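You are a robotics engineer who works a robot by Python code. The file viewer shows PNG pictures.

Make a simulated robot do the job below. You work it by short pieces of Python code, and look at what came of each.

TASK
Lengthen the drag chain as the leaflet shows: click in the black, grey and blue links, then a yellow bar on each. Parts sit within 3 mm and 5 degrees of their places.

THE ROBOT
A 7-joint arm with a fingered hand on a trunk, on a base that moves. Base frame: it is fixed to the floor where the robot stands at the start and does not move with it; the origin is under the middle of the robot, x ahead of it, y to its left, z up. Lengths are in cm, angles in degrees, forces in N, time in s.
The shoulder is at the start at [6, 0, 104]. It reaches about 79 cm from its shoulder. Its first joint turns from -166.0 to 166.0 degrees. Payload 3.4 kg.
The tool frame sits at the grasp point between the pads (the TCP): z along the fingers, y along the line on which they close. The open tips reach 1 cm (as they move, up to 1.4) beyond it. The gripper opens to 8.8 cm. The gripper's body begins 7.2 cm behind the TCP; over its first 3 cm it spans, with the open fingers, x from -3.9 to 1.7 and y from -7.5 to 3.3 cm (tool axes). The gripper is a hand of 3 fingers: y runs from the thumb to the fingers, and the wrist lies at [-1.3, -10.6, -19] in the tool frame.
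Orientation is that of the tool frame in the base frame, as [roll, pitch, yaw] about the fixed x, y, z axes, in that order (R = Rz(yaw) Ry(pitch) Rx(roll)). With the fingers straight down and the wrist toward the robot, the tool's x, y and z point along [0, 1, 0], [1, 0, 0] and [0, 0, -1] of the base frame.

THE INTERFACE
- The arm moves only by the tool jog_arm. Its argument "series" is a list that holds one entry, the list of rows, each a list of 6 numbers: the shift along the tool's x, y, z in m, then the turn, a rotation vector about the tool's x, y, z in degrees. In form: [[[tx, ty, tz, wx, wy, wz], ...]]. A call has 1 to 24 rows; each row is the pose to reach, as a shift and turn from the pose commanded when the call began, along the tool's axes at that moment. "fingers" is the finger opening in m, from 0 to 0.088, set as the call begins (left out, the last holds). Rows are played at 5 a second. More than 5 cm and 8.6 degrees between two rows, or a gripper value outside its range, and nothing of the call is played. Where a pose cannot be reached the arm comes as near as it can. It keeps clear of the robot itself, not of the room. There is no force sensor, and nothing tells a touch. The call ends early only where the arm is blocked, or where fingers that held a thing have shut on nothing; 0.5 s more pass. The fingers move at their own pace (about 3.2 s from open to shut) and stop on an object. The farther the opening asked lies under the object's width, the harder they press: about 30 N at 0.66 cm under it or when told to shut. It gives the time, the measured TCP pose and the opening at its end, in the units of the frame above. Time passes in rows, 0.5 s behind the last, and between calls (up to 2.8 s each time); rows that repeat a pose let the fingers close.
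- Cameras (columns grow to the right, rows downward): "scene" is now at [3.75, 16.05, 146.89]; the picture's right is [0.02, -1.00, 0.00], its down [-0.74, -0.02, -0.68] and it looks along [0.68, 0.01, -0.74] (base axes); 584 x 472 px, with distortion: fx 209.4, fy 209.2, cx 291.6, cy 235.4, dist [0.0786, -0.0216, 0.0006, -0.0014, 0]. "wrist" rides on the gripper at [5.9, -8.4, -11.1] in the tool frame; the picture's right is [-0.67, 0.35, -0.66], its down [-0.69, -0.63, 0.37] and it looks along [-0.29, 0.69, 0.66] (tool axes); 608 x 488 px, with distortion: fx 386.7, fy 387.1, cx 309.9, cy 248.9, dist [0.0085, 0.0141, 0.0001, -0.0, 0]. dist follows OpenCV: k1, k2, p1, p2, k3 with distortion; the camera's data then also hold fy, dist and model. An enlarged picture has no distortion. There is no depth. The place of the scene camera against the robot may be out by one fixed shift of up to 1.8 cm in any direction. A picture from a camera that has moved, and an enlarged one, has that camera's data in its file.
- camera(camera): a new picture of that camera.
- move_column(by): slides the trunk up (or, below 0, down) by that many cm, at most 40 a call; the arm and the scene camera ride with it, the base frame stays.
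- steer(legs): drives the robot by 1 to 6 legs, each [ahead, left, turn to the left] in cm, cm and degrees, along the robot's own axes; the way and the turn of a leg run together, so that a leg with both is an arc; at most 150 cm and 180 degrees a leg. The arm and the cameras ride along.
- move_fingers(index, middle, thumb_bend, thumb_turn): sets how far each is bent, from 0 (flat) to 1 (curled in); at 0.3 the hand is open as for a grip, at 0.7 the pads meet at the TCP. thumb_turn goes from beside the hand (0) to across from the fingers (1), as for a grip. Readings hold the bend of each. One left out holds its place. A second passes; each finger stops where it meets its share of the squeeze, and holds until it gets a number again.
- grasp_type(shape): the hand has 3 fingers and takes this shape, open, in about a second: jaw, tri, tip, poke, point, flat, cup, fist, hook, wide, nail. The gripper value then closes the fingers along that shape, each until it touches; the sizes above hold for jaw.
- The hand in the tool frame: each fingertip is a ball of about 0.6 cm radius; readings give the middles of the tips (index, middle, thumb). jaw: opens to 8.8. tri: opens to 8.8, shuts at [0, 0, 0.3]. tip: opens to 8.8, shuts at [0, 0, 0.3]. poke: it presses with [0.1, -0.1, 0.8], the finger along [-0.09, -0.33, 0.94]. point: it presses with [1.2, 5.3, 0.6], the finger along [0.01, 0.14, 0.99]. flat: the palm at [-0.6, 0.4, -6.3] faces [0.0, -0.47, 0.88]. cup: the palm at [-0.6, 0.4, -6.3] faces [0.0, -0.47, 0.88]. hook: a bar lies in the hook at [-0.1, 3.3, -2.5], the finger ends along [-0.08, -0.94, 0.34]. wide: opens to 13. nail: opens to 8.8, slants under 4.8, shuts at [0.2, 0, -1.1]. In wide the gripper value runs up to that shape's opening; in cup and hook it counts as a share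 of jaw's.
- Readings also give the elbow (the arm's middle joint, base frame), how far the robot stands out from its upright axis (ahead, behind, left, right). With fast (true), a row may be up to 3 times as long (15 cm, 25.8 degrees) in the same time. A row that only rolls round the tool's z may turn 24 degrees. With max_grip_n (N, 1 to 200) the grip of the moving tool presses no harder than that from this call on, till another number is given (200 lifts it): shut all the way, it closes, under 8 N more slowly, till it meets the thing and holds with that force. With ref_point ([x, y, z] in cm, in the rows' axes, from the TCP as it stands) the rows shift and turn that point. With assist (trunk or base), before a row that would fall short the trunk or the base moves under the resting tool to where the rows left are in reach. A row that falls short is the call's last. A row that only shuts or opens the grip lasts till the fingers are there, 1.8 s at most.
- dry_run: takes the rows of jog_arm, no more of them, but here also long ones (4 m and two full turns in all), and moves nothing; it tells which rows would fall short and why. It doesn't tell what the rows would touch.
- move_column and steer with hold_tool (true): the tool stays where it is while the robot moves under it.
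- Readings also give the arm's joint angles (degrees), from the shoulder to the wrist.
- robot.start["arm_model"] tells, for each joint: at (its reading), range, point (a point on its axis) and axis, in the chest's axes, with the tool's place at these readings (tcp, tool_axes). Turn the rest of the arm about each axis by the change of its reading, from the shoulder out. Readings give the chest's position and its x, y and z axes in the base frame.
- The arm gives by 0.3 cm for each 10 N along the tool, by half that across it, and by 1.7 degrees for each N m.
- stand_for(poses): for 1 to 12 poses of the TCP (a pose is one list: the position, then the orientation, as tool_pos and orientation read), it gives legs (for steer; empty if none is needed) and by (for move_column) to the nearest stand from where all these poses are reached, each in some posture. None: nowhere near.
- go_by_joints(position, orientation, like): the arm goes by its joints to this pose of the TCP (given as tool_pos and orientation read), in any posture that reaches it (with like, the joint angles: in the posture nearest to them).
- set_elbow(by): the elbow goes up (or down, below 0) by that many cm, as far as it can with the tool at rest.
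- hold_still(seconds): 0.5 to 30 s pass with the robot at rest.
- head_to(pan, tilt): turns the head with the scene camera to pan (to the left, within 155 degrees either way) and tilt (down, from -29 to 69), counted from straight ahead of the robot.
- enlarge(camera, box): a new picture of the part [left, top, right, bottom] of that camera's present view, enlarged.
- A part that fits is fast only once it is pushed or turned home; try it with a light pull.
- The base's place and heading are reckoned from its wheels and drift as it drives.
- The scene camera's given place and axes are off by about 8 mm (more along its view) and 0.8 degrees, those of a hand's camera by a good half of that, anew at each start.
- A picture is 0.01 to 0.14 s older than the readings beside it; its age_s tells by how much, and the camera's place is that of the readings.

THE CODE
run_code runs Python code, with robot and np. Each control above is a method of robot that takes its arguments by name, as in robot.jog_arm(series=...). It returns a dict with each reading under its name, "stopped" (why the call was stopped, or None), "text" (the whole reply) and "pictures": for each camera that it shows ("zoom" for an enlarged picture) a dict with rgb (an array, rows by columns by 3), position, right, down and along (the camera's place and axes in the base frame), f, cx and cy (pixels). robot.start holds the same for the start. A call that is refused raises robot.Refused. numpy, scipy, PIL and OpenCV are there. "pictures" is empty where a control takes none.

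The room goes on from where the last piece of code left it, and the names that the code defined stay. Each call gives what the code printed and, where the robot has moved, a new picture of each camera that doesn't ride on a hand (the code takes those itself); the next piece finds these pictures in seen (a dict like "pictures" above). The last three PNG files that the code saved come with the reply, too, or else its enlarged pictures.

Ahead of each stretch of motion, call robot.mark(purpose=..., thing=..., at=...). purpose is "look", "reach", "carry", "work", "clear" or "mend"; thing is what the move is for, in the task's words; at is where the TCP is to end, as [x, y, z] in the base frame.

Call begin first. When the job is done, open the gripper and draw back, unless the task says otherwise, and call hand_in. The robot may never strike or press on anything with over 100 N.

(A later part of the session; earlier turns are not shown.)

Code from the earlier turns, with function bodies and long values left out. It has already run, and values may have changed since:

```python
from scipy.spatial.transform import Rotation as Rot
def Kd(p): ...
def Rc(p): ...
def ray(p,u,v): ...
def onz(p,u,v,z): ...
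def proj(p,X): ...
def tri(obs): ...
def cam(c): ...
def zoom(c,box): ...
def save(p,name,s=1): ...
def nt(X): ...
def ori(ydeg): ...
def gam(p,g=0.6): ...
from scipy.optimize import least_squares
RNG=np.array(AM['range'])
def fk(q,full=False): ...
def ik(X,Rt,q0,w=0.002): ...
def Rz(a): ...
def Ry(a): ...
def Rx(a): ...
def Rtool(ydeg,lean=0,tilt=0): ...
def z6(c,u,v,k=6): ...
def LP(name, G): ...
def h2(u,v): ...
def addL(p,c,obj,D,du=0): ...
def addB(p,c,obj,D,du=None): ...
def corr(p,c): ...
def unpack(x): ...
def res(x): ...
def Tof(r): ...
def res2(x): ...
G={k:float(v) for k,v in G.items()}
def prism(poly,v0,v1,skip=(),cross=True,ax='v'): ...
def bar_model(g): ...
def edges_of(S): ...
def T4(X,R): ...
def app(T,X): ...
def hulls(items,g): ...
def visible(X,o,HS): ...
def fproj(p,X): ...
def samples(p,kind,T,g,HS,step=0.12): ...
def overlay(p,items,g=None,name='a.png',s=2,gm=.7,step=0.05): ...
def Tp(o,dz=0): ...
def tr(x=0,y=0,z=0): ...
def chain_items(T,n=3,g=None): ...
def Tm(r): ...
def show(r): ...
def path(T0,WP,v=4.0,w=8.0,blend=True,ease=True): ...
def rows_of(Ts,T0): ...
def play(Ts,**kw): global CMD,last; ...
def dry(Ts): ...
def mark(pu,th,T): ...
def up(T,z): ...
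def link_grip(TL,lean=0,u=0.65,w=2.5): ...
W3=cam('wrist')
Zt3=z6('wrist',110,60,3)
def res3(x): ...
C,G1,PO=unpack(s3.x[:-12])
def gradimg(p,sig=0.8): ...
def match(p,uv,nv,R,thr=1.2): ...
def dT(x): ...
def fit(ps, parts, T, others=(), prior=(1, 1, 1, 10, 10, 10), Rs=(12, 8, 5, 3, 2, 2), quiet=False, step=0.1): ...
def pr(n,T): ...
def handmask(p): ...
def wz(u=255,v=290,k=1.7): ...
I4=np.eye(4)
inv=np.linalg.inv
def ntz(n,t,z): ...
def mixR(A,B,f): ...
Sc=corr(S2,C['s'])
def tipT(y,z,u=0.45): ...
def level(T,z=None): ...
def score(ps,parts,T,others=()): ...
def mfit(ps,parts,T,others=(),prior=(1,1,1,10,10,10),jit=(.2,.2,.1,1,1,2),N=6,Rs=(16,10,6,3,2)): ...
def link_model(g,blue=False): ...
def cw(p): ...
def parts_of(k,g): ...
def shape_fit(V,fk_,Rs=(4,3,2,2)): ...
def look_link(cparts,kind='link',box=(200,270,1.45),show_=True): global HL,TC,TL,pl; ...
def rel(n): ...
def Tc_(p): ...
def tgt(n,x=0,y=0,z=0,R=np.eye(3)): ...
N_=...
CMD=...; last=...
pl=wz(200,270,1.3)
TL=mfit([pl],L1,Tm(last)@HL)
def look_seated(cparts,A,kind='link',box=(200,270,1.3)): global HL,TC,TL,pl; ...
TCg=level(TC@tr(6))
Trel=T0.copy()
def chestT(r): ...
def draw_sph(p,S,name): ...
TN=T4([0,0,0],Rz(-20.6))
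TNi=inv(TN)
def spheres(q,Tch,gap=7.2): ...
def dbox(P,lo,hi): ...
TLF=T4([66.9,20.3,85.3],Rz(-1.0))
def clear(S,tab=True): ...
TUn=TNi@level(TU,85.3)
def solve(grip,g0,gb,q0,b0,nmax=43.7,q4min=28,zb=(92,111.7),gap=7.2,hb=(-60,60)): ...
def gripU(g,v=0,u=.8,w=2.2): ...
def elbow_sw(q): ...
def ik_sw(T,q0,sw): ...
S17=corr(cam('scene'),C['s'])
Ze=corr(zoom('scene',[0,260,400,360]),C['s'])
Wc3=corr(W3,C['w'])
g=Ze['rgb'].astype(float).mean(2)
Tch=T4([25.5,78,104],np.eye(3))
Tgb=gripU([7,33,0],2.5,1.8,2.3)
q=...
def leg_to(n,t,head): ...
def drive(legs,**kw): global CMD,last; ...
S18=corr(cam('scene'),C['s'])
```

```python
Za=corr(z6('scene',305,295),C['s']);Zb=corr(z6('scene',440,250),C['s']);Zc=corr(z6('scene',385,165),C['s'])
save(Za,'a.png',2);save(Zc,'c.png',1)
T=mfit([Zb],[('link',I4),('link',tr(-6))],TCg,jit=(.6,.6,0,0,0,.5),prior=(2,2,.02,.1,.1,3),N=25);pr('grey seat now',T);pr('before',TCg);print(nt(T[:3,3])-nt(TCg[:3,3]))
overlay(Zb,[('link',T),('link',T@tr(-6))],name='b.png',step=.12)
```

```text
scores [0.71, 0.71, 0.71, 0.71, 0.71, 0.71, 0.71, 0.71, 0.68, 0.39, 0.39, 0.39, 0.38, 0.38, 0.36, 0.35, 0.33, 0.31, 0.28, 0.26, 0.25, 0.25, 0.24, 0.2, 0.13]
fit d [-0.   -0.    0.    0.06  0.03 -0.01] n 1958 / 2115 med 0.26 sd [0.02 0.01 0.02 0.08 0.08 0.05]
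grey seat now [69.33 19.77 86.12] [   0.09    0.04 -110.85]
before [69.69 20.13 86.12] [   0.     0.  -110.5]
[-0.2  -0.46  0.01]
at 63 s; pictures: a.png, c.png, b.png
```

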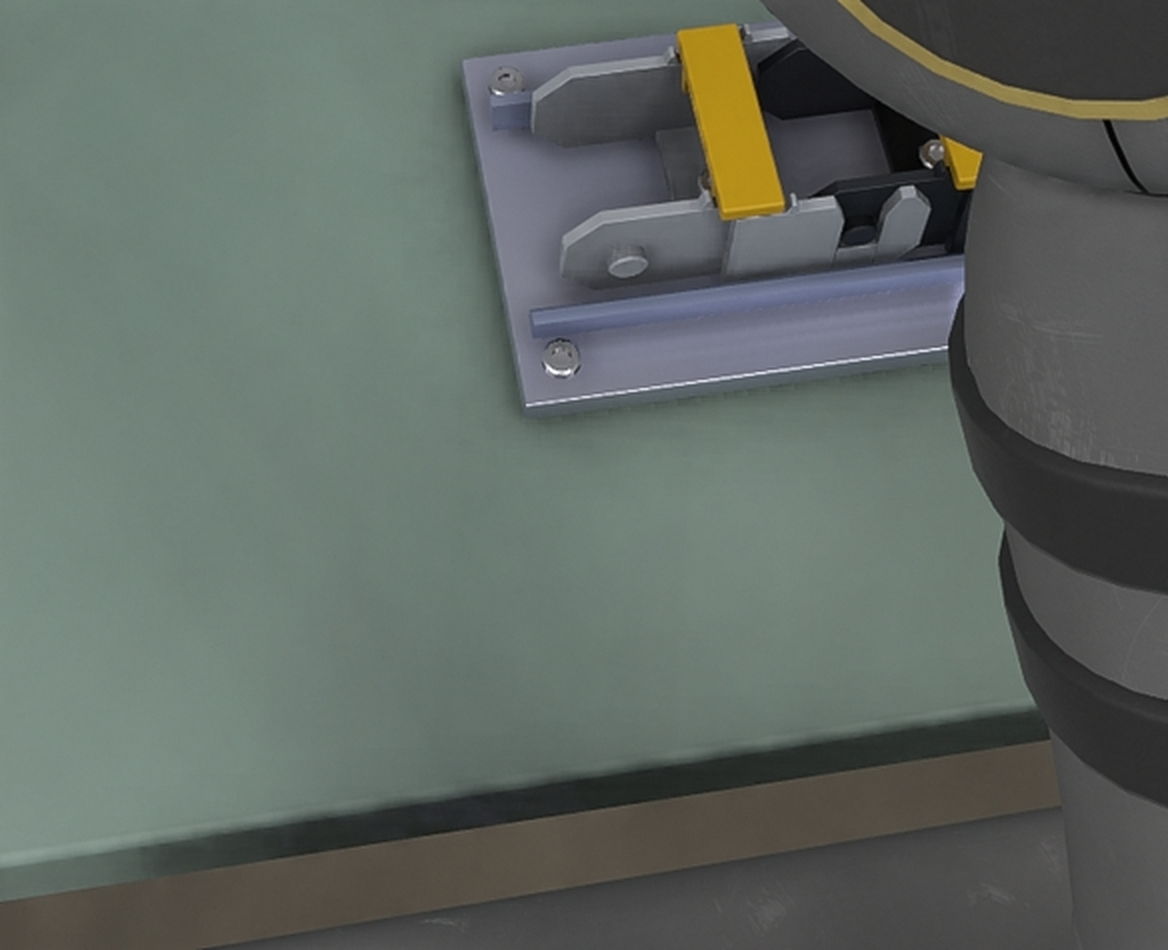

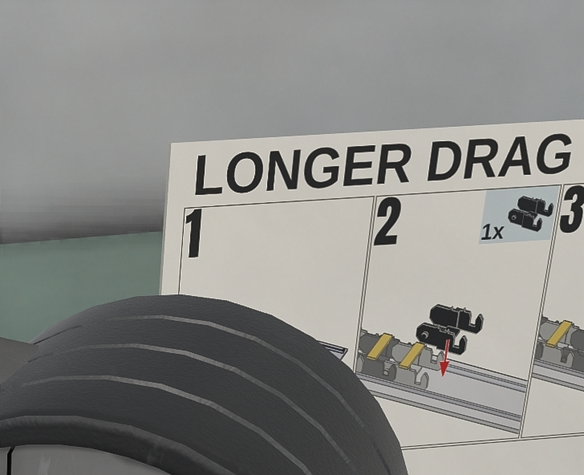

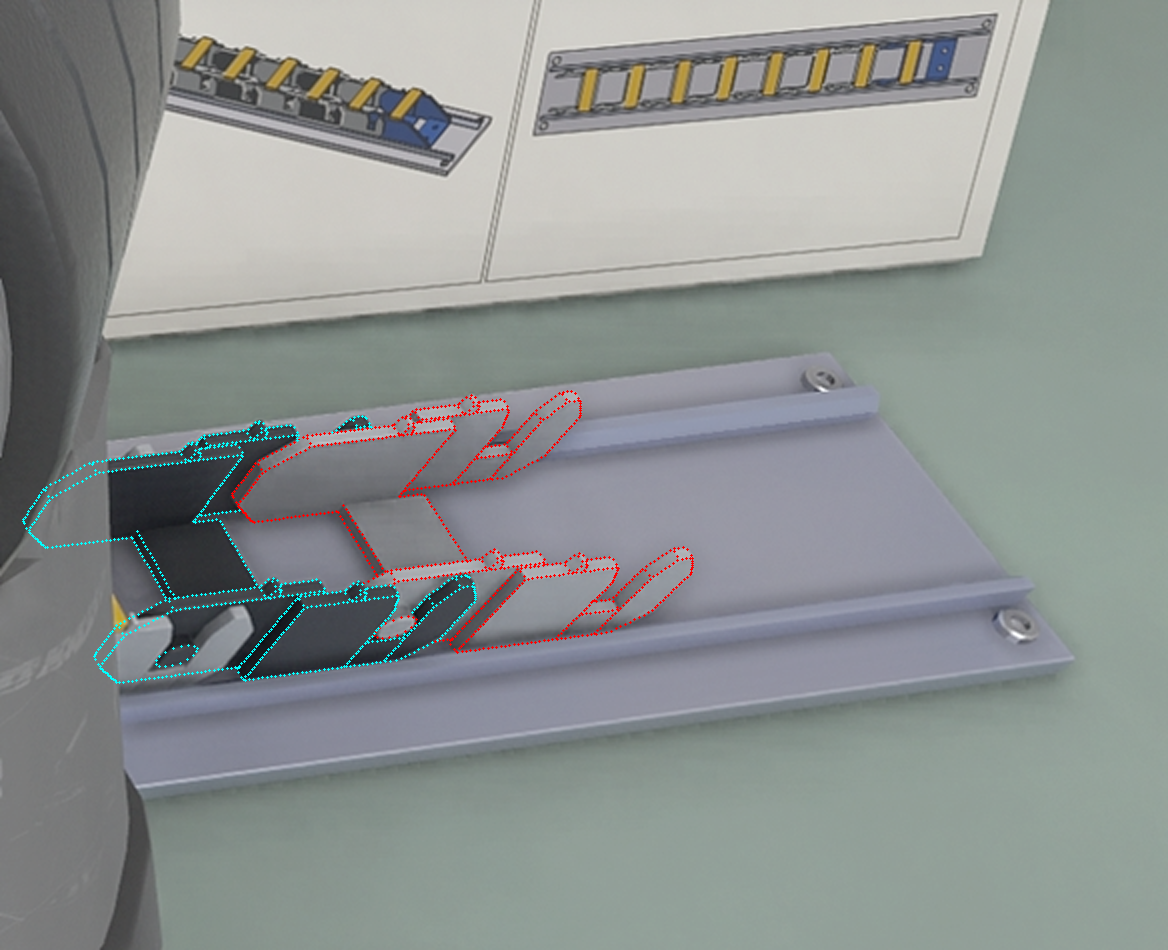

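```python
print('edge',nt(onz(Za,*h2(200,841),85.2)),nt(onz(Za,*h2(1000,712),85.2)),'plate',nt(onz(Za,*h2(210,947),88.5)),nt(onz(Za,*h2(1000,815),88.5)))
X,e=tri([(Zc,172,143),(Sc,138.5,166.5)]);print('leaflet top left',nt(X),e,'model',app(TLF,Ry(30)@[0,42.8,30.5]))
for z in (105,): 
    o,rr=ray(Zc,160,292);print(nt(o+rr*((ntz(67.6,40,85.3)-o)@N_)/(rr@N_)))
qn=np.array(last['joint angles'])
for fw in (0,1.5,2):
  Tch=tr(fw)@TNi@chestT(last)
  for lean,tilt in ((7,33),(10,33),(13,33),(10,38)):
    out=[]
    for sw in (0,45,70):
        q,e=ik_sw(inv(Tch)@tr(-.1,-.7)@gripU([lean,tilt,0],2.5,1.8,2.3),[-1,84,-45,33,-32,36,98],sw);c=clear(spheres(q,tr(.1,.6)@Tch,3.2),False);out.append(float(c.min().round(1)))
    print(fw,lean,tilt,round(e,2),q[3].round(0),out)
Tch=tr(1.8)@TNi@chestT(last)
for q0 in ([-31,66,-51,68,143,-37,-72],[-31,66,-51,68,-37,37,108]):
    q1,e=ik_sw(inv(Tch)@tr(-5,16,6)@Tgb,q0,50);print(q1.round(0))
    for f in np.linspace(0,1,8):
        q=qn*(1-f)+q1*f;print('  ',app(Tch,fk(q)[0]).round(0),clear(spheres(q,Tch,7.2)).min().round(1))
```

```text
edge [43.92 94.06 85.2 ] [44.03 75.19 85.2 ] plate [40.8  93.93 88.5 ] [40.92 76.76 88.5 ]
leaflet top left [ 81.67  61.67 112.3 ] [0.17, 0.17] model [ 82.89  62.83 111.71]
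[ 79.14  61.29 105.3 ]
0 7 33 0.83 16.0 [1.5, 2.3, 2.5]
0 10 33 0.28 16.0 [1.1, 1.9, 2.2]
0 13 33 0.0 26.0 [0.6, 1.8, 2.2]
0 10 38 0.1 16.0 [1.9, 2.7, 2.9]
1.5 7 33 0.0 28.0 [1.7, 3.1, 3.6]
1.5 10 33 0.0 37.0 [1.1, 2.8, 3.4]
1.5 13 33 0.0 42.0 [0.6, 2.3, 2.9]
1.5 10 38 0.0 39.0 [1.8, 3.7, 4.3]
2 7 33 0.0 34.0 [1.7, 3.4, 4.0]
2 10 33 0.0 41.0 [1.1, 3.0, 3.6]
2 13 33 0.0 46.0 [0.6, 2.4, 3.1]
2 10 38 0.0 43.0 [1.8, 3.8, 4.4]
[-37.  67. -56.  71. 151. -38. -75.]
   [ 70. 100.  99.] 15.4
   [74. 96. 94.] 10.1
   [77. 91. 89.] 5.6
   [80. 85. 86.] 2.6
   [83. 79. 84.] 0.9
   [86. 73. 85.] 1.0
   [89. 69. 88.] 3.5
   [93. 66. 94.] 8.2
[-37.  67. -56.  71. -29.  38. 105.]
   [ 70. 100.  99.] 15.4
   [ 82. 100.  98.] 13.6
   [89. 99. 97.] 12.1
   [93. 98. 94.] 9.1
   [94. 94. 89.] 4.8
   [93. 87. 85.] 1.1
   [93. 76. 85.] 1.3
   [93. 66. 94.] 8.2
at 63 s; pictures: none, as the robot has not moved
```

```python
r=drive([[1.7,0.5,0]])
TLF=T4([66.7,19.7,85.3],Rz(-1.0));TUn=tr(-.1,-.7)@TUn
Tgb=gripU([8,33,0],2.5,1.8,2.3)
Tch=TNi@chestT(last);qn=np.array(last['joint angles'])
for d in ([-6,26,16],[-6,24,20],[-4,22,18]):
    q1,e=ik_sw(inv(Tch)@tr(*d)@Tgb,[-37,67,-56,71,-29,38,105],60);print(q1.round(0))
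    print([(app(Tch,fk(qn*(1-f)+q1*f)[0]).round(0).tolist(),float(clear(spheres(qn*(1-f)+q1*f,Tch,7.2)).min().round(1))) for f in np.linspace(0,1,8)])
```

```text
t 64.0 pos [101.13, 69.73, 98.67] ori [-179.9, 23.7, 70.7] gap 7.31 stopped None 
 q [-11.8, 23.1, 40.7, 98.4, 116.7, -68.3, -111.7] tips [[0.51, 4.21, 0.3], [-0.92, 4.22, 0.33], [-0.04, -4.3, 0.31]] elbow [69.4, 62.22, 126.72]
[50.98, 63.74, -20.3] [25.29 77.6   0.  ] [ 25.14  77.78 104.04]
[-49.  64. -71.  65. -10.  51.  87.]
[([70.0, 101.0, 99.0], 15.3), ([81.0, 101.0, 98.0], 13.6), ([89.0, 101.0, 98.0], 12.6), ([93.0, 100.0, 96.0], 10.9), ([94.0, 97.0, 93.0], 8.3), ([94.0, 91.0, 91.0], 6.9), ([93.0, 83.0, 93.0], 9.4), ([91.0, 76.0, 104.0], 12.2)]
[-47.  61. -73.  63.  -8.  51.  81.]
[([70.0, 101.0, 99.0], 15.3), ([82.0, 100.0, 99.0], 14.1), ([90.0, 100.0, 99.0], 13.9), ([94.0, 98.0, 98.0], 13.0), ([95.0, 95.0, 96.0], 11.2), ([95.0, 89.0, 94.0], 10.4), ([94.0, 81.0, 98.0], 13.3), ([91.0, 74.0, 108.0], 10.5)]
[-41.  64. -70.  58.  -8.  50.  82.]
[([70.0, 101.0, 99.0], 15.3), ([82.0, 100.0, 99.0], 14.2), ([91.0, 98.0, 99.0], 14.1), ([95.0, 97.0, 98.0], 13.2), ([97.0, 93.0, 96.0], 11.3), ([97.0, 87.0, 94.0], 10.0), ([96.0, 79.0, 96.0], 12.2), ([93.0, 72.0, 106.0], 10.5)]
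at 64 s; pictures: scene
```

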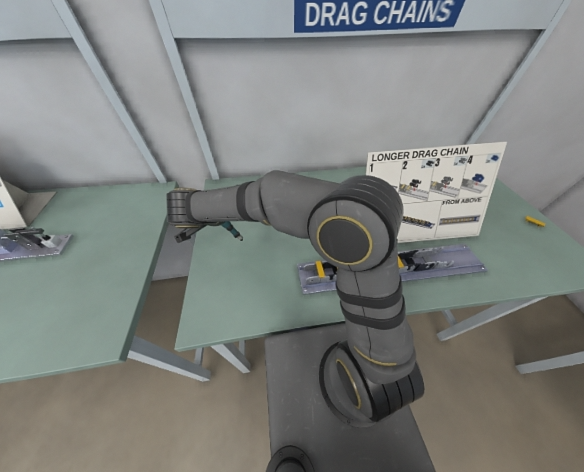

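```python
Tt=tr(-4,22,19)@Tgb
q1,e=ik_sw(inv(Tch)@Tt,[-37,67,-56,71,-29,38,105],62)
def gbj(T,like):
    global last,CMD
    r=robot.go_by_joints(position=[float(a) for a in T[:3,3]],orientation=[float(a) for a in Rot.from_matrix(T[:3,:3]).as_euler('xyz',degrees=True)],like=[float(a) for a in like])
    last=r;CMD=T.copy() if not r['stopped'] else Tm(r);show(r);return r
def status(gap=3.2):
    q=np.array(last['joint angles']);c=clear(spheres(q,TNi@chestT(last),gap),False);print('swivel',elbow_sw(q).round(0),'clear',c.min().round(1),c.min(0).argmin(),c.min(1).argmin(),'tcp',nt(np.array(last['tool_pos'])))
r=gbj(TN@Tt,q1);status()
W19=cam('wrist');save(W19,'w.png',2)
```

```text
t 67.5 pos [112.73, 34.11, 106.56] ori [146.7, -6.9, 7.3] gap 7.25 stopped None 
 q [-40.5, 63.9, -71.8, 57.1, -5.8, 50.9, 80.3] tips [[0.51, 4.21, 0.3], [-0.92, 4.22, 0.33], [-0.04, -4.3, 0.31]] elbow [80.02, 66.84, 114.7]
swivel 61.0 clear 10.9 24 0 tcp [ 93.52  71.59 106.56]
at 68 s; pictures: scene, w.png
```

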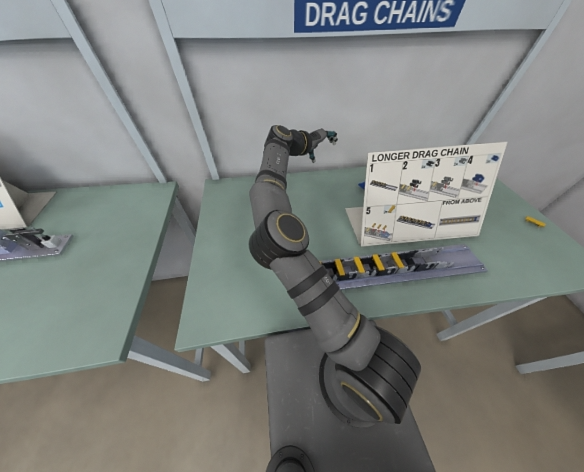

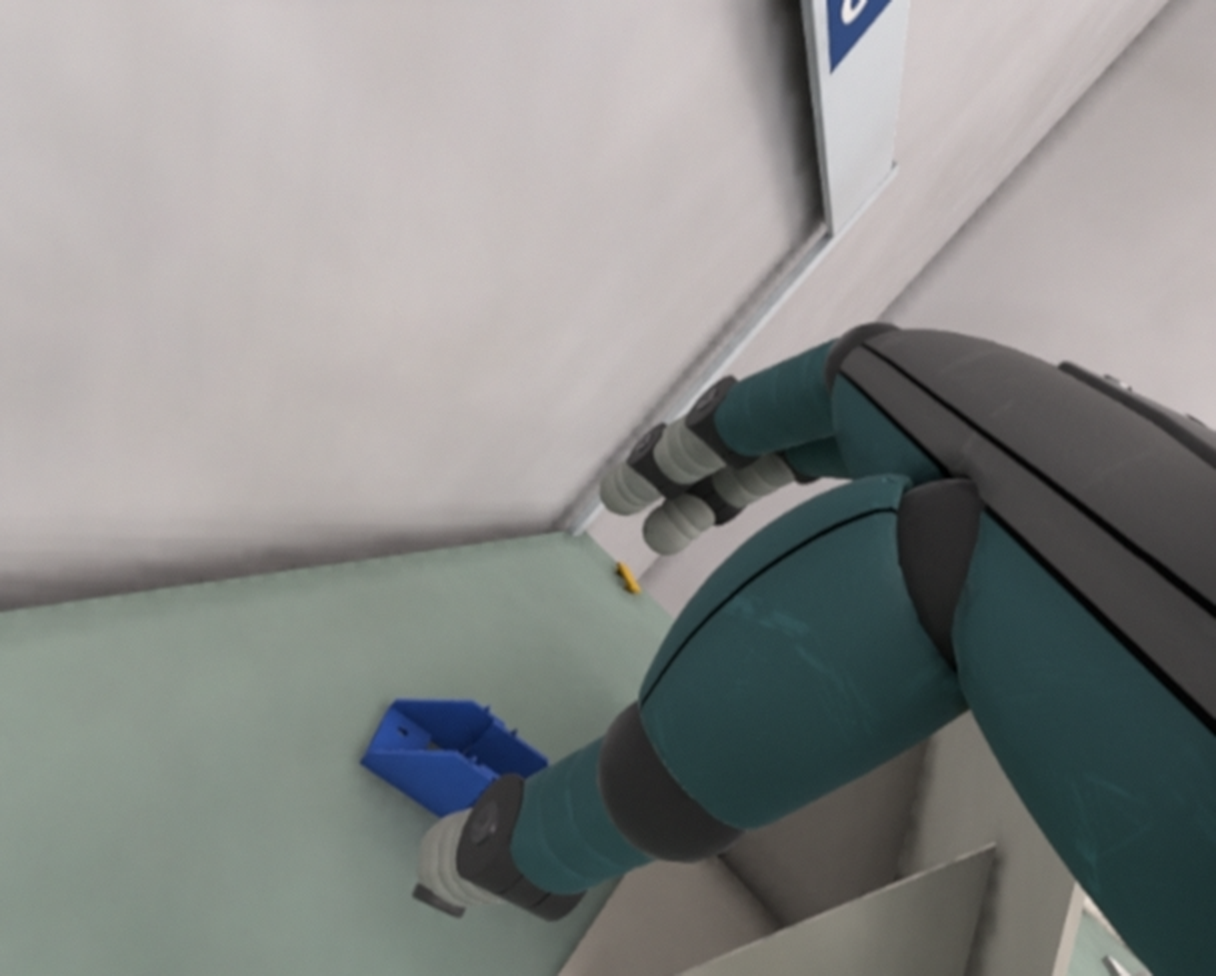

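```python
p19=wz(228,375,4.5);U1=[('blue',I4)];G.update(be=5.4,bh=0.55)
TU=mfit([p19],U1,TN@TUn,jit=(.4,.4,.05,.1,.1,1),prior=(1,1,.1,.5,.5,5),N=20);pr('blue',TU);print(nt(TU[:3,3]),TUn[:3,3])
overlay(p19,[('blue',TU)],gm=.6)
Wc19=corr(W19,C['w'])
for uv in [(1083,893),(1060,970)]:
    o,rr=ray(Wc19,*h2(*uv));P0=app(TN@TLF,np.array([0,42,0.]));print('leaflet left edge',nt(o+rr*((P0-o)@N_)/(rr@N_)))
```

```text
scores [0.49, 0.49, 0.49, 0.49, 0.49, 0.49, 0.44, 0.4, 0.33, 0.32, 0.32, 0.29, 0.29, 0.28, 0.24, 0.24, 0.23, 0.2, 0.12, 0.12]
fit d [-0.    0.   -0.    0.11  0.02  0.02] n 568 / 798 med 0.33 sd [0.02 0.05 0.03 0.12 0.11 0.11]
blue [106.51   9.97  85.31] [ 0.57 -0.36  2.51]
[96.2  46.8  85.31] [96.83 46.63 85.3 ]
leaflet left edge [ 80.8   63.35 108.45]
leaflet left edge [ 79.7   63.13 106.55]
at 68 s; pictures: a.png
```

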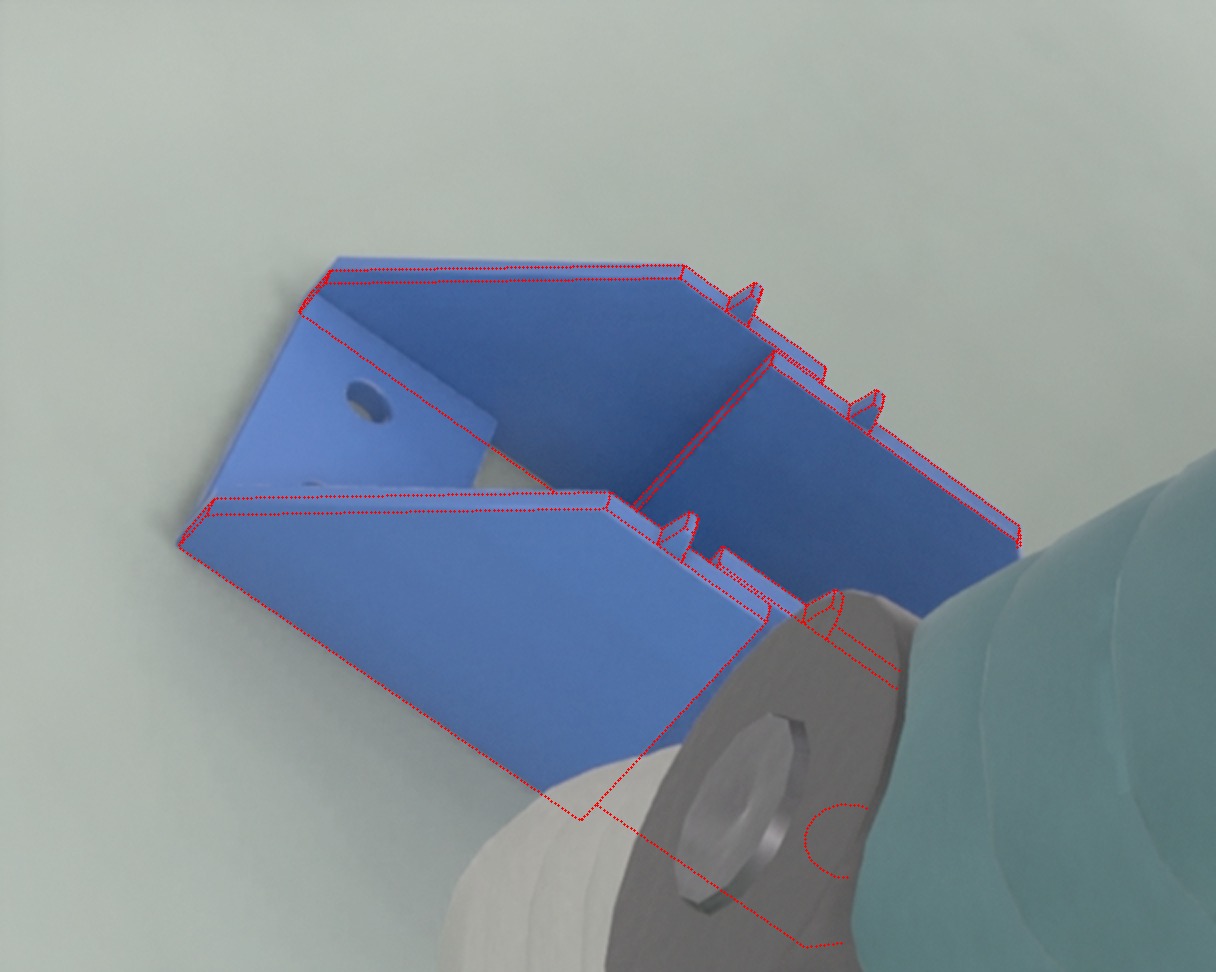

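```python
G.update(bh=0.7)
TUn=TNi@level(TU,85.3);Tgb=gripU([6,32,0],2.52,1.8,2.3)
Ts=path(CMD,[TN@tr(-1.2,4.5,4.0)@Tgb],v=3.5);dry(Ts)
mark('reach','blue link',TN@Tgb)
r=play(Ts,fingers=0.028);status()
p20=wz(215,330,1.9)
TU=mfit([p20],U1,TU,jit=(.3,.3,.05,.1,.1,1),prior=(1,1,.2,1,1,5),N=12);pr('blue',TU);print(nt(TU[:3,3]))
overlay(p20,[('blue',TU)],gm=.6)
Za=corr(z6('scene',345,195,4),C['s']);save(gam(Za),'b.png',2)
```

```text
8 every row is in reach
fingertips at the last pose, as now bent (base frame): [[109.4, 13.5, 93.6], [108.0, 13.4, 93.5], [108.5, 20.7, 89.1]]
t 70.2 pos [108.56, 17.26, 91.33] ori [147.7, -4.9, 5.9] gap 2.71 stopped None 
 q [-17.3, 80.4, -66.0, 51.9, -3.4, 31.9, 85.2] tips [[0.45, 2.04, 0.45], [-0.92, 2.02, 0.29], [0.0, -2.02, 0.29]] elbow [82.07, 57.61, 107.0]
 err base [-0.1   0.06 -0.27] rot(tool) [-0.14 -0.05 -0.27]
swivel 64.0 clear 6.2 15 0 tcp [95.55 54.35 91.33]
scores [0.58, 0.58, 0.58, 0.58, 0.58, 0.58, 0.57, 0.57, 0.57, 0.57, 0.57, 0.33]
fit d [-0.   -0.01 -0.01 -0.02 -0.04  0.03] n 586 / 753 med 0.38 sd [0.01 0.04 0.02 0.13 0.12 0.13]
blue [106.53   9.8   85.32] [ 0.2  -0.96  2.45]
[96.27 46.66 85.32]
at 70 s; pictures: scene, a.png, b.png
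```

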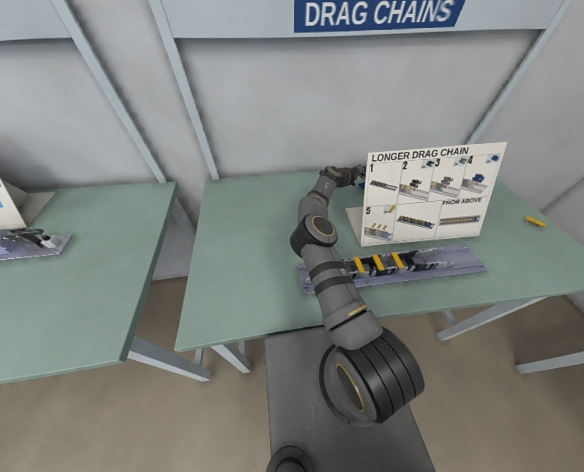

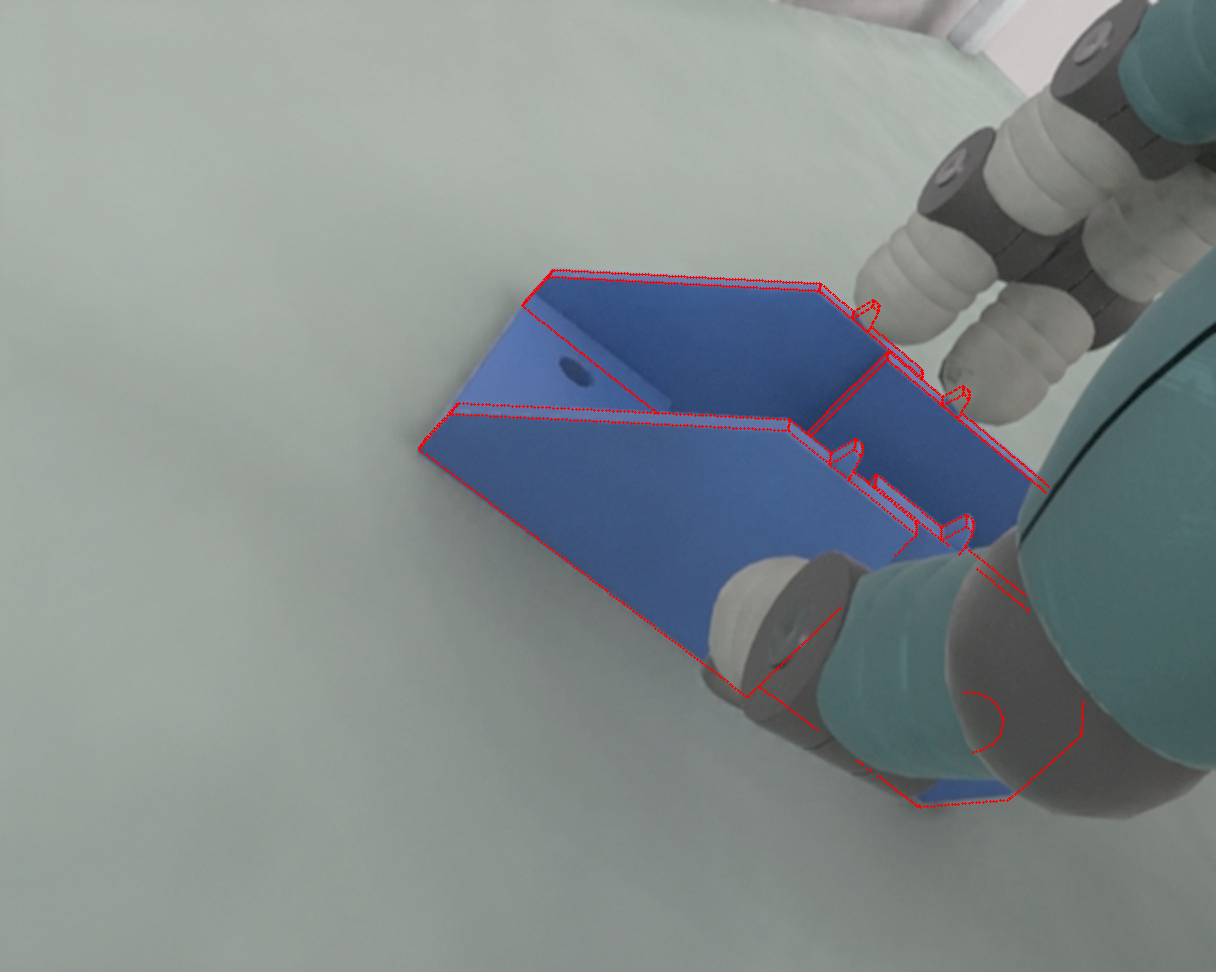

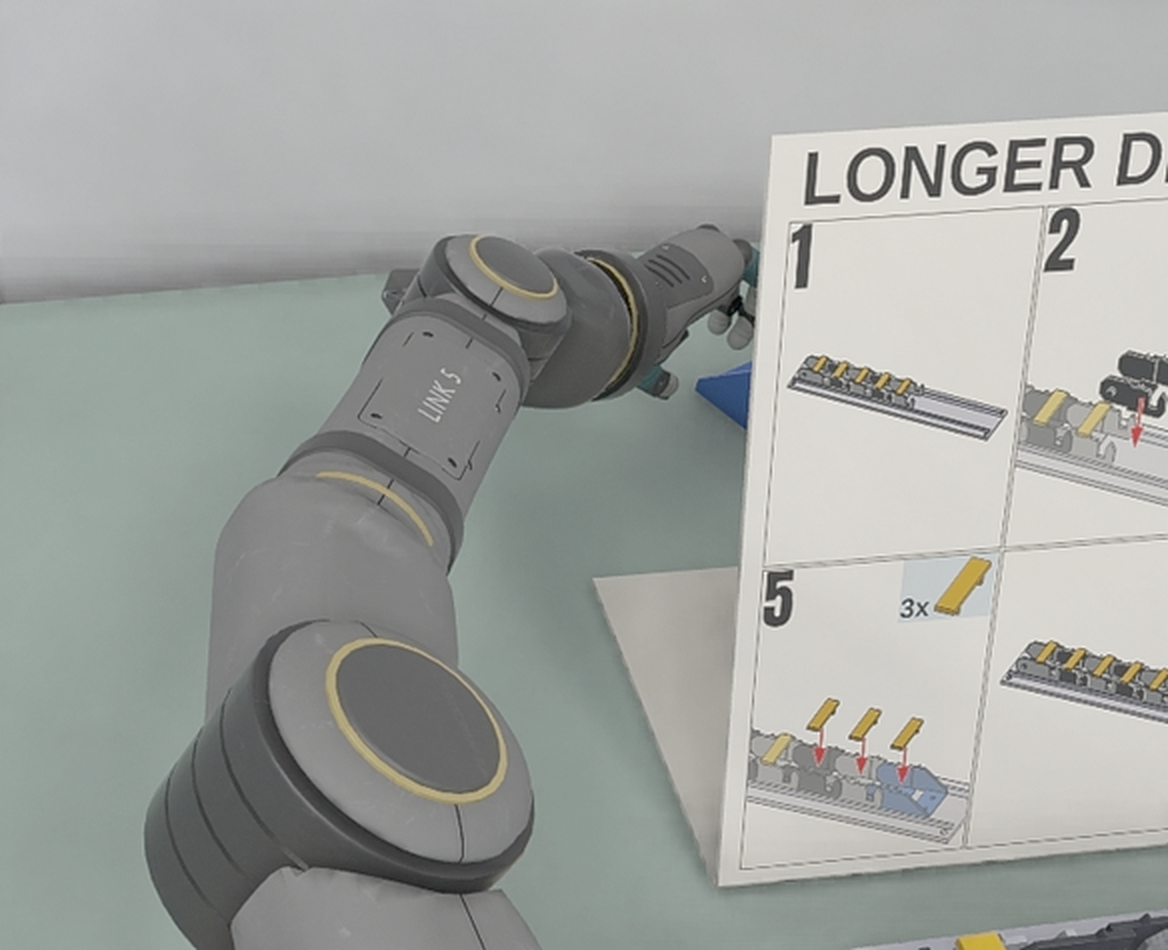

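```python
TUn=TNi@level(TU,85.3);Tch=TNi@chestT(last)
for lean,tilt in ((6,32),(4,30),(3,28),(5,28)):
    q,e=ik_sw(inv(Tch)@gripU([lean,tilt,0],2.65,1.8,2.35),last['joint angles'],64);print(lean,tilt,q.round(0),round(e,2),clear(spheres(q,Tch,3),False).min().round(1))
Tgb=gripU([4.5,30,0],2.65,1.8,2.5)
Ts=path(CMD,[TN@gripU([4.5,30,0],3.0,1.8,4.9),TN@Tgb],v=[2,1.2]);dry(Ts)
r=play(Ts);status()
p21=wz(255,290,1.7)
T=mfit([p21],U1,TU,jit=(.2,.2,.05,.1,.1,1),prior=(1,1,.2,1,1,5),N=10);pr('blue',T);pr('tool in link',inv(T)@Tm(last));print(app(inv(T)@Tm(last),np.array(last['fingertips'])))
overlay(p21,[('blue',T)],gm=.6)
```

```text
6 32 [ -3.  88. -63.  33.  -5.  35.  88.] 0.0 4.0
4 30 [  2.  90. -63.  22.  -1.  43.  83.] 0.0 3.5
3 28 [  5.  91. -63.  16.   2.  46.  80.] 0.22 2.9
5 28 [  1.  89. -64.  24.   2.  41.  80.] 0.0 3.0
6 every row is in reach
fingertips at the last pose, as now bent (base frame): [[108.8, 10.6, 88.5], [107.4, 10.6, 88.5], [108.2, 14.2, 86.5]]
t 72.0 pos [108.24, 12.57, 87.77] ori [150.0, -3.6, 4.6] gap 2.71 stopped None 
 q [2.3, 89.9, -62.5, 21.3, -2.4, 42.7, 83.1] tips [[0.45, 2.04, 0.45], [-0.92, 2.02, 0.29], [0.0, -2.02, 0.29]] elbow [79.52, 48.92, 102.47]
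 err base [ 0.03  0.04 -0.03] rot(tool) [ 0.07 -0.31 -0.06]
swivel 63.0 clear 3.4 10 0 tcp [96.9  49.85 87.77]
scores [0.49, 0.49, 0.49, 0.49, 0.49, 0.49, 0.49, 0.49, 0.48, 0.38]
fit d [-0.   -0.    0.   -0.08  0.13 -0.05] n 462 / 638 med 0.43 sd [0.01 0.02 0.01 0.15 0.15 0.14]
blue [106.6    9.68  85.26] [-0.02 -0.3   2.53]
tool in link [1.78 2.81 2.5 ] [150.03  -3.3    2.07]
[[2.26 0.83 3.16]
 [0.89 0.88 3.21]
 [1.79 4.42 1.24]]
at 72 s; pictures: scene, a.png
```

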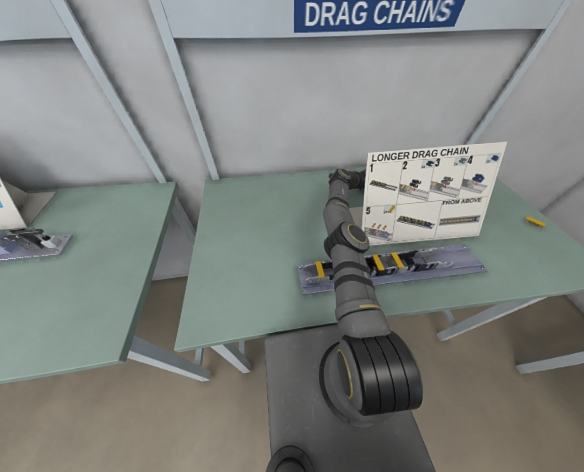

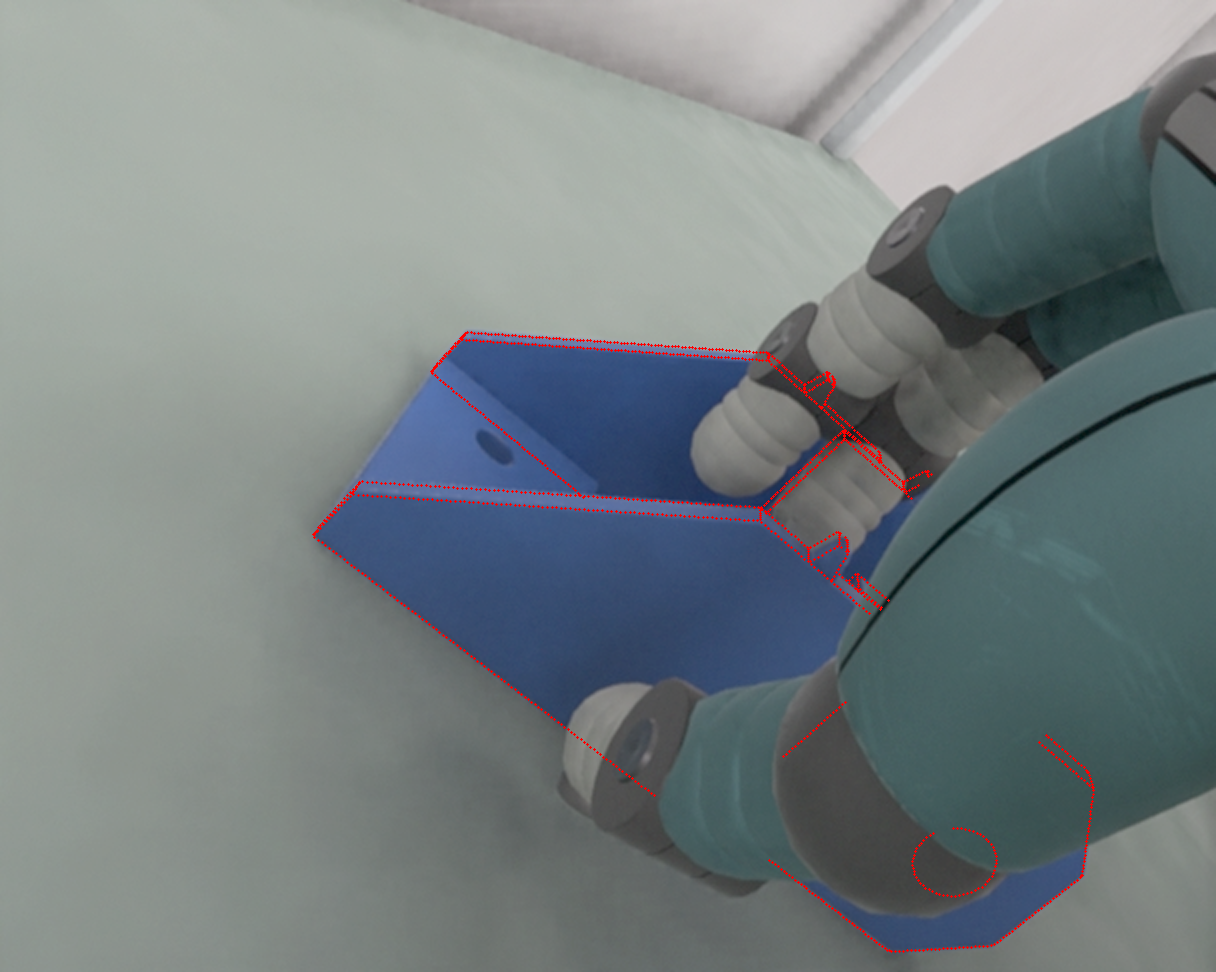

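```python
TU=T
r=play([up(CMD,-0.15)],fingers=0.0,max_grip_n=8)
p22=wz(255,290,1.7)
best=[]
for a in (0,8,16,24,30):
    T0=TU@tr(1.8,2.5,2.1)@T4([0,0,0],Rx(-a))@tr(-1.8,-2.5,-2.1)
    T1=fit([p22],U1,T0,Rs=(24,16,10,6,3,2),quiet=True);best.append((score([p22],U1,T1),T1))
best.sort(key=lambda b:-b[0]);print([round(b[0],2) for b in best]);T=best[0][1];pr('blue',T);HL=inv(Tm(last))@T;pr('tool in link',inv(HL));print(app(inv(HL),np.array(last['fingertips'])))
overlay(p22,[('blue',T)],gm=.6)
```

```text
t 72.7 pos [108.23, 12.44, 87.61] ori [150.0, -3.6, 4.6] gap 1.11 stopped None 
 q [3.0, 90.4, -62.5, 20.0, -2.5, 43.2, 83.1] tips [[0.5, 1.13, 0.36], [-0.87, 1.28, 0.41], [-0.04, -1.32, 0.28]] elbow [79.5, 48.72, 102.41]
 err base [ 0.02 -0.09 -0.04] rot(tool) [ 0.07 -0.31 -0.06]
[np.float64(0.54), np.float64(0.47), np.float64(0.23), np.float64(0.16), np.float64(0.15)]
blue [106.55   9.75  85.26] [-0.25 -0.3   2.79]
tool in link [1.82 2.6  2.35] [150.26  -3.31   1.8 ]
[[2.34 1.45 2.63]
 [0.98 1.26 2.58]
 [1.8  3.6  1.46]]
at 73 s; pictures: scene, a.png
```

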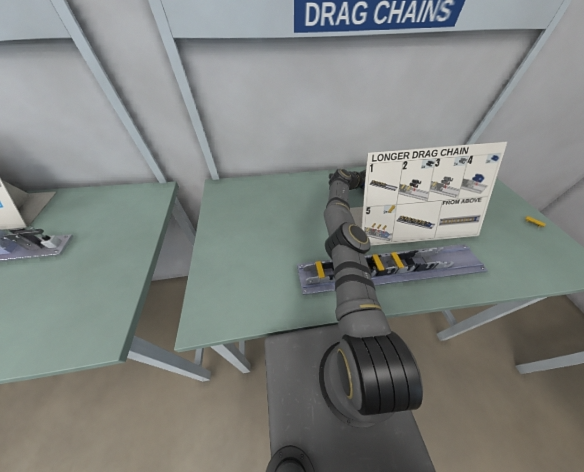

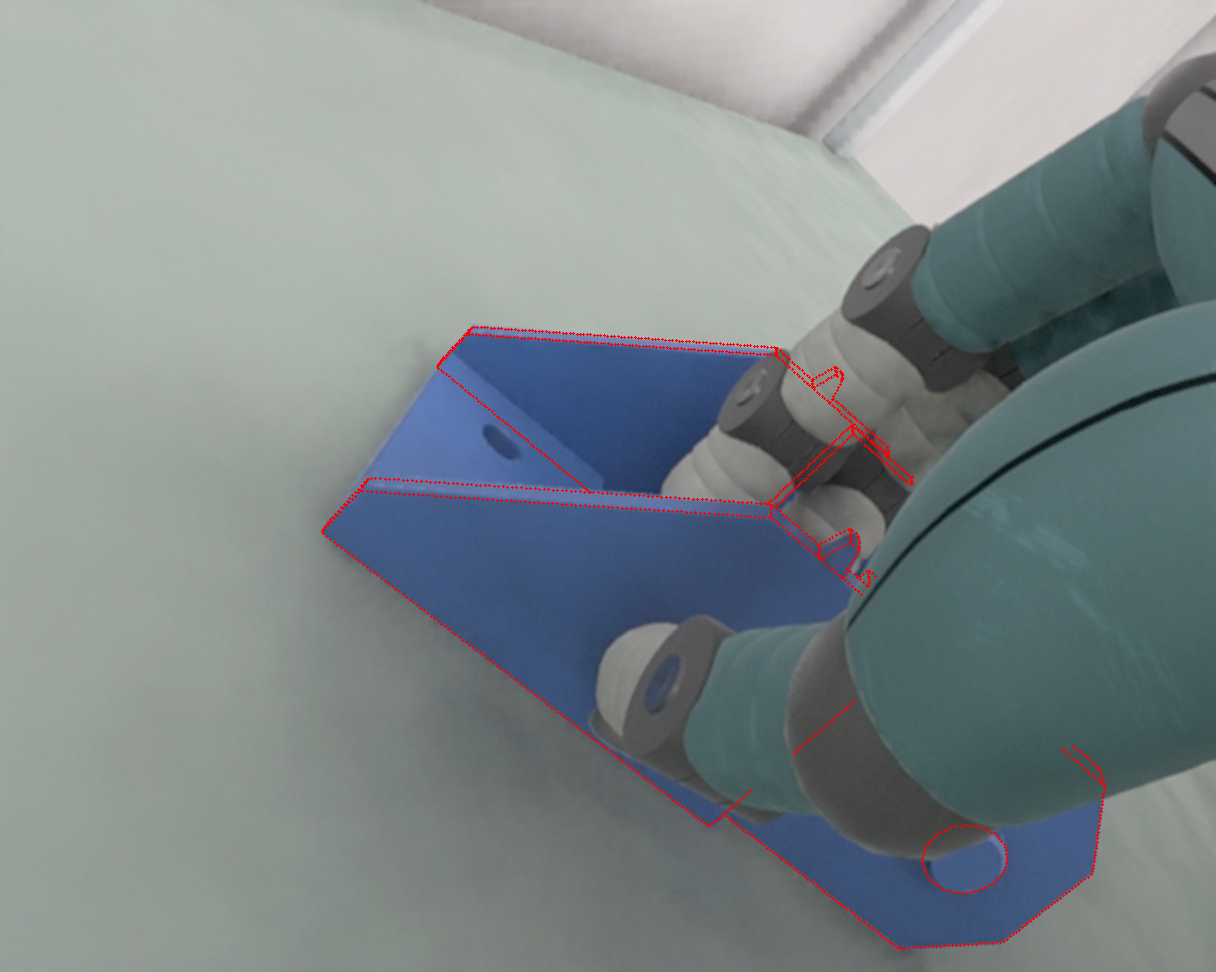

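```python
r=robot.camera(camera='wrist');print(r['text'],list(r.keys()))
p22=wz(255,290,1.7);save(gam(p22),'a.png',1.5)
```

```text
taken ['stopped', 'text', 'taken', 'pictures']
at 73 s; pictures: a.png
```

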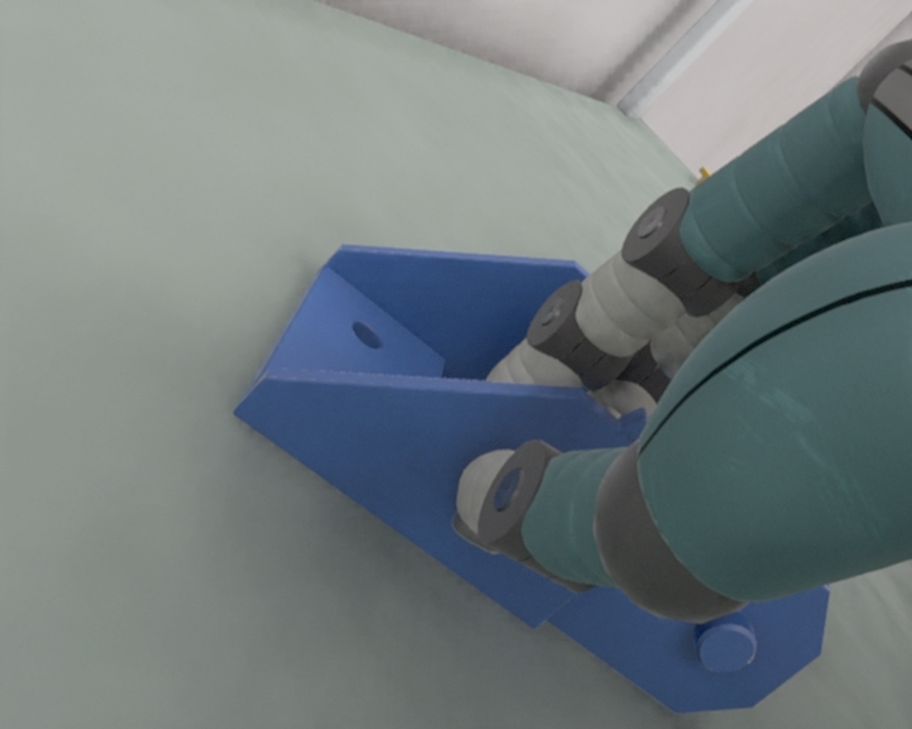

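```python
Tn=TNi@CMD
mark('carry','blue link',TN@tr(78,88,87.6))
r=play(path(CMD,[TN@tr(-.1,.1,1.0)@Tn,TN@tr(-1.5,6,1.5)@Tn,TN@tr(-4,19,1.6)@Tn],v=[.8,2.2,3.2]));status(0.3)
def fit_held(kind,box=(255,290,1.7),piv=(0,0,0),jit=(.1,.1,.1,6,3,3),N=14):
    global HL,pl,TL
    pl=wz(*box);A=tr(*[-a for a in piv])
    TL=mfit([pl],[(kind,A)],Tm(last)@HL@tr(*piv),jit=jit,prior=(1,1,1,20,20,20),N=N)@A;HL=inv(Tm(last))@TL
    pr('part (table axes)',TNi@TL);pr('tool in part',inv(HL));print(app(inv(HL),np.array(last['fingertips'])).tolist().__repr__()[:0],app(inv(HL),np.array(last['fingertips'])).round(2).tolist());overlay(pl,[(kind,TL)],gm=.6)
fit_held('blue',piv=(1.8,2.5,2.1))
```

```text
t 75.7 pos [111.26, 31.76, 89.34] ori [150.0, -3.6, 4.6] gap 0.0 stopped None 
 q [-37.6, 79.6, -65.9, 61.4, -4.2, 43.2, 92.5] tips [[0.61, 0.41, 0.44], [-0.86, 0.59, 0.27], [0.01, -0.84, 0.23]] elbow [82.4, 66.66, 107.6]
 err base [0.11 0.04 0.09] rot(tool) [ 0.07 -0.31 -0.06]
swivel 64.0 clear 8.6 26 1 tcp [92.97 68.88 89.34]
scores [0.49, 0.47, 0.33, 0.24, 0.23, 0.18, 0.18, 0.17, 0.17, 0.17, 0.16, 0.16, 0.15, 0.15]
fit d [-0.01 -0.   -0.   -0.06  0.02  0.02] n 509 / 717 med 0.37 sd [0.01 0.01 0.01 0.15 0.16 0.12]
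part (table axes) [92.8  65.52 87.63] [-14.72   0.67  29.06]
tool in part [1.76 2.32 2.4 ] [164.76  -3.15  -4.82]
 [[2.34, 1.76, 2.11], [0.86, 1.75, 2.24], [1.86, 3.06, 1.95]]
at 76 s; pictures: scene, a.png
```

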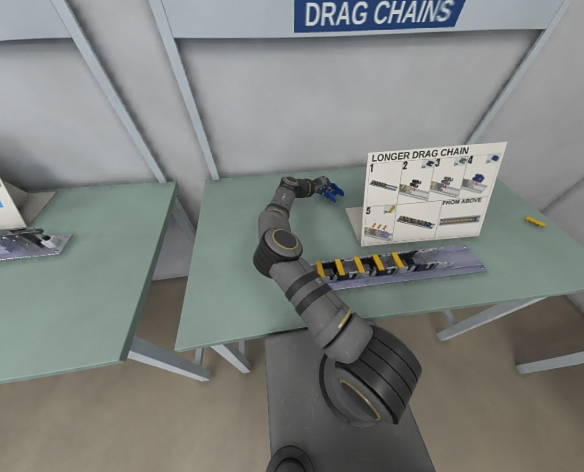

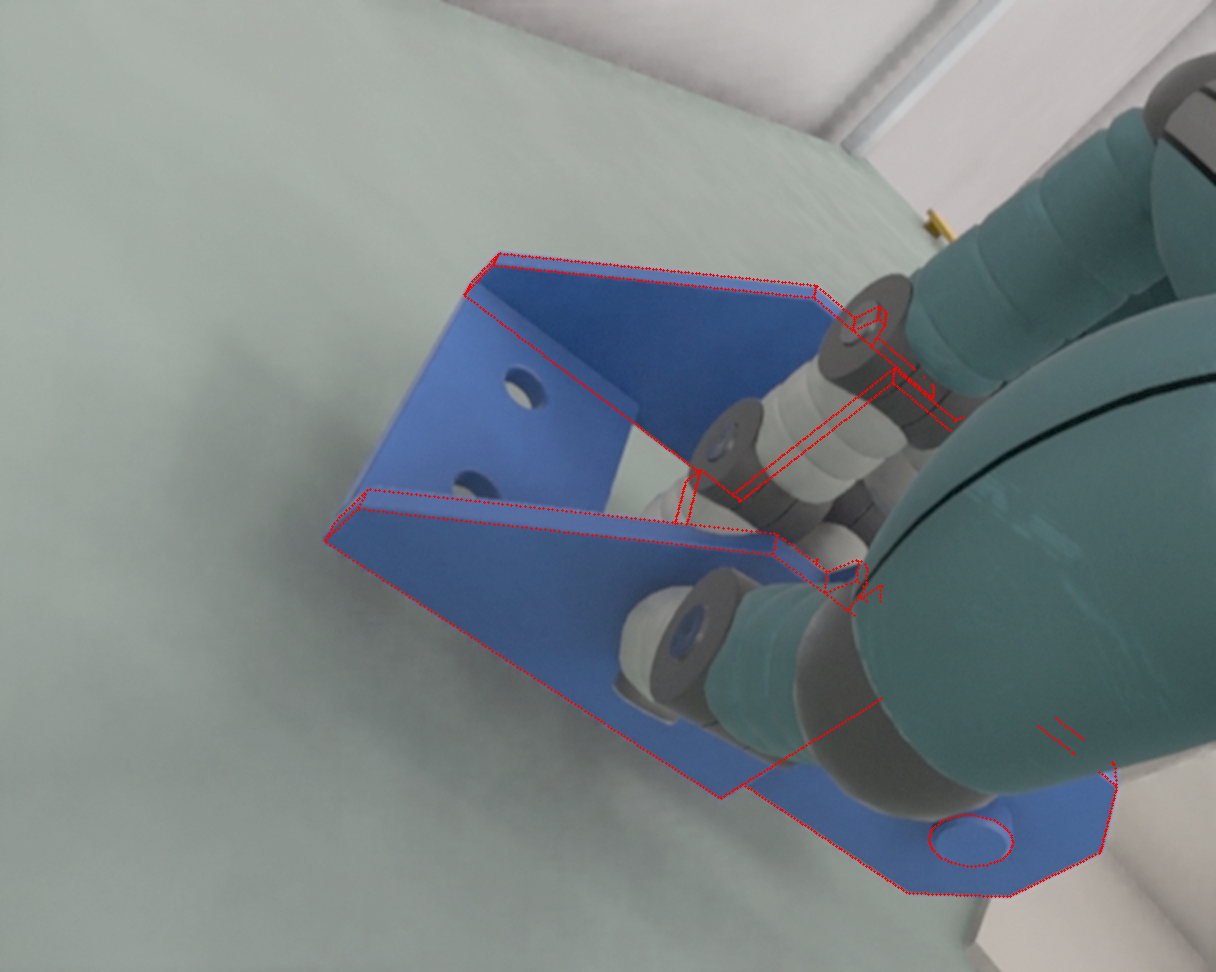

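```python
def sim(Ts,q=None,Tch=None,gap=3,every=3):
    q=np.array(last['joint angles']) if q is None else q;Tch=TNi@chestT(last) if Tch is None else Tch
    for i,T in enumerate(Ts):
        D=inv(Tch)@TNi@T;q,e=ik(D[:3,3],D[:3,:3],q);c=clear(spheres(q,Tch,gap))
        if i%every==0 or i==len(Ts)-1: print(i,q.round(0),round(e,2),c.min().round(1),c.min(0).argmin(),c.min(1).argmin())
    return q
TS=TN@T4([72,80,85.3],Rz(-15));Tset=TS@inv(HL)
M=T4(ntz(86,77,89.3),mixR(CMD,Tset,.45))
Ts=path(CMD,[M,up(Tset,1.2),up(Tset,0.45)],v=[3.2,3.2,.8]);q=sim(Ts)
Tg=link_grip(TS,u=0.8,w=2.5)
Ts2=path(up(Tset,3.5),[T4(up(Tg,5)[:3,3],TN[:3,:3]@Rtool(-18)),up(Tg,4)]);sim(Ts2,q);dry(Ts)
```

```text
0 [-40.  79. -66.  63.  -4.  46.  94.] 0.0 5.1 27 6
3 [-46.  77. -64.  60.   1.  69. 101.] 0.0 5.3 27 6
6 [-53.  71. -63.  68.   6.  83. 110.] 0.0 5.2 27 6
9 [-57.  69. -63.  74.  10.  87. 115.] 0.0 4.4 27 6
0 [-60.  65. -65.  77.   7.  86. 111.] 0.0 7.5 27 6
3 [-71.  54. -67.  96.   0.  63.  97.] 0.0 8.0 27 6
6 [-78.  42. -70. 112.  -8.  42.  83.] 0.0 8.6 27 6
9 [-80.  26. -72. 122. -17.  25.  67.] 0.0 9.1 27 6
12 [-65.   9. -62. 127. -19.  14.  38.] 0.0 8.9 28 3
15 [-27.   6. -30. 127.  39.  15. -46.] 0.0 8.6 28 3
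18 [-15.  11. -26. 122.  59.  33. -87.] 0.0 8.8 28 3
21 [  -9.   18.  -24.  112.   57.   51. -106.] 0.0 8.8 25 6
24 [  -6.   25.  -22.  103.   53.   65. -117.] 0.0 7.5 15 0
10 every row is in reach
fingertips at the last pose, as now bent (base frame): [[98.5, 49.6, 87.9], [97.2, 50.5, 88.0], [98.8, 50.9, 87.6]]
at 76 s; pictures: scene
```

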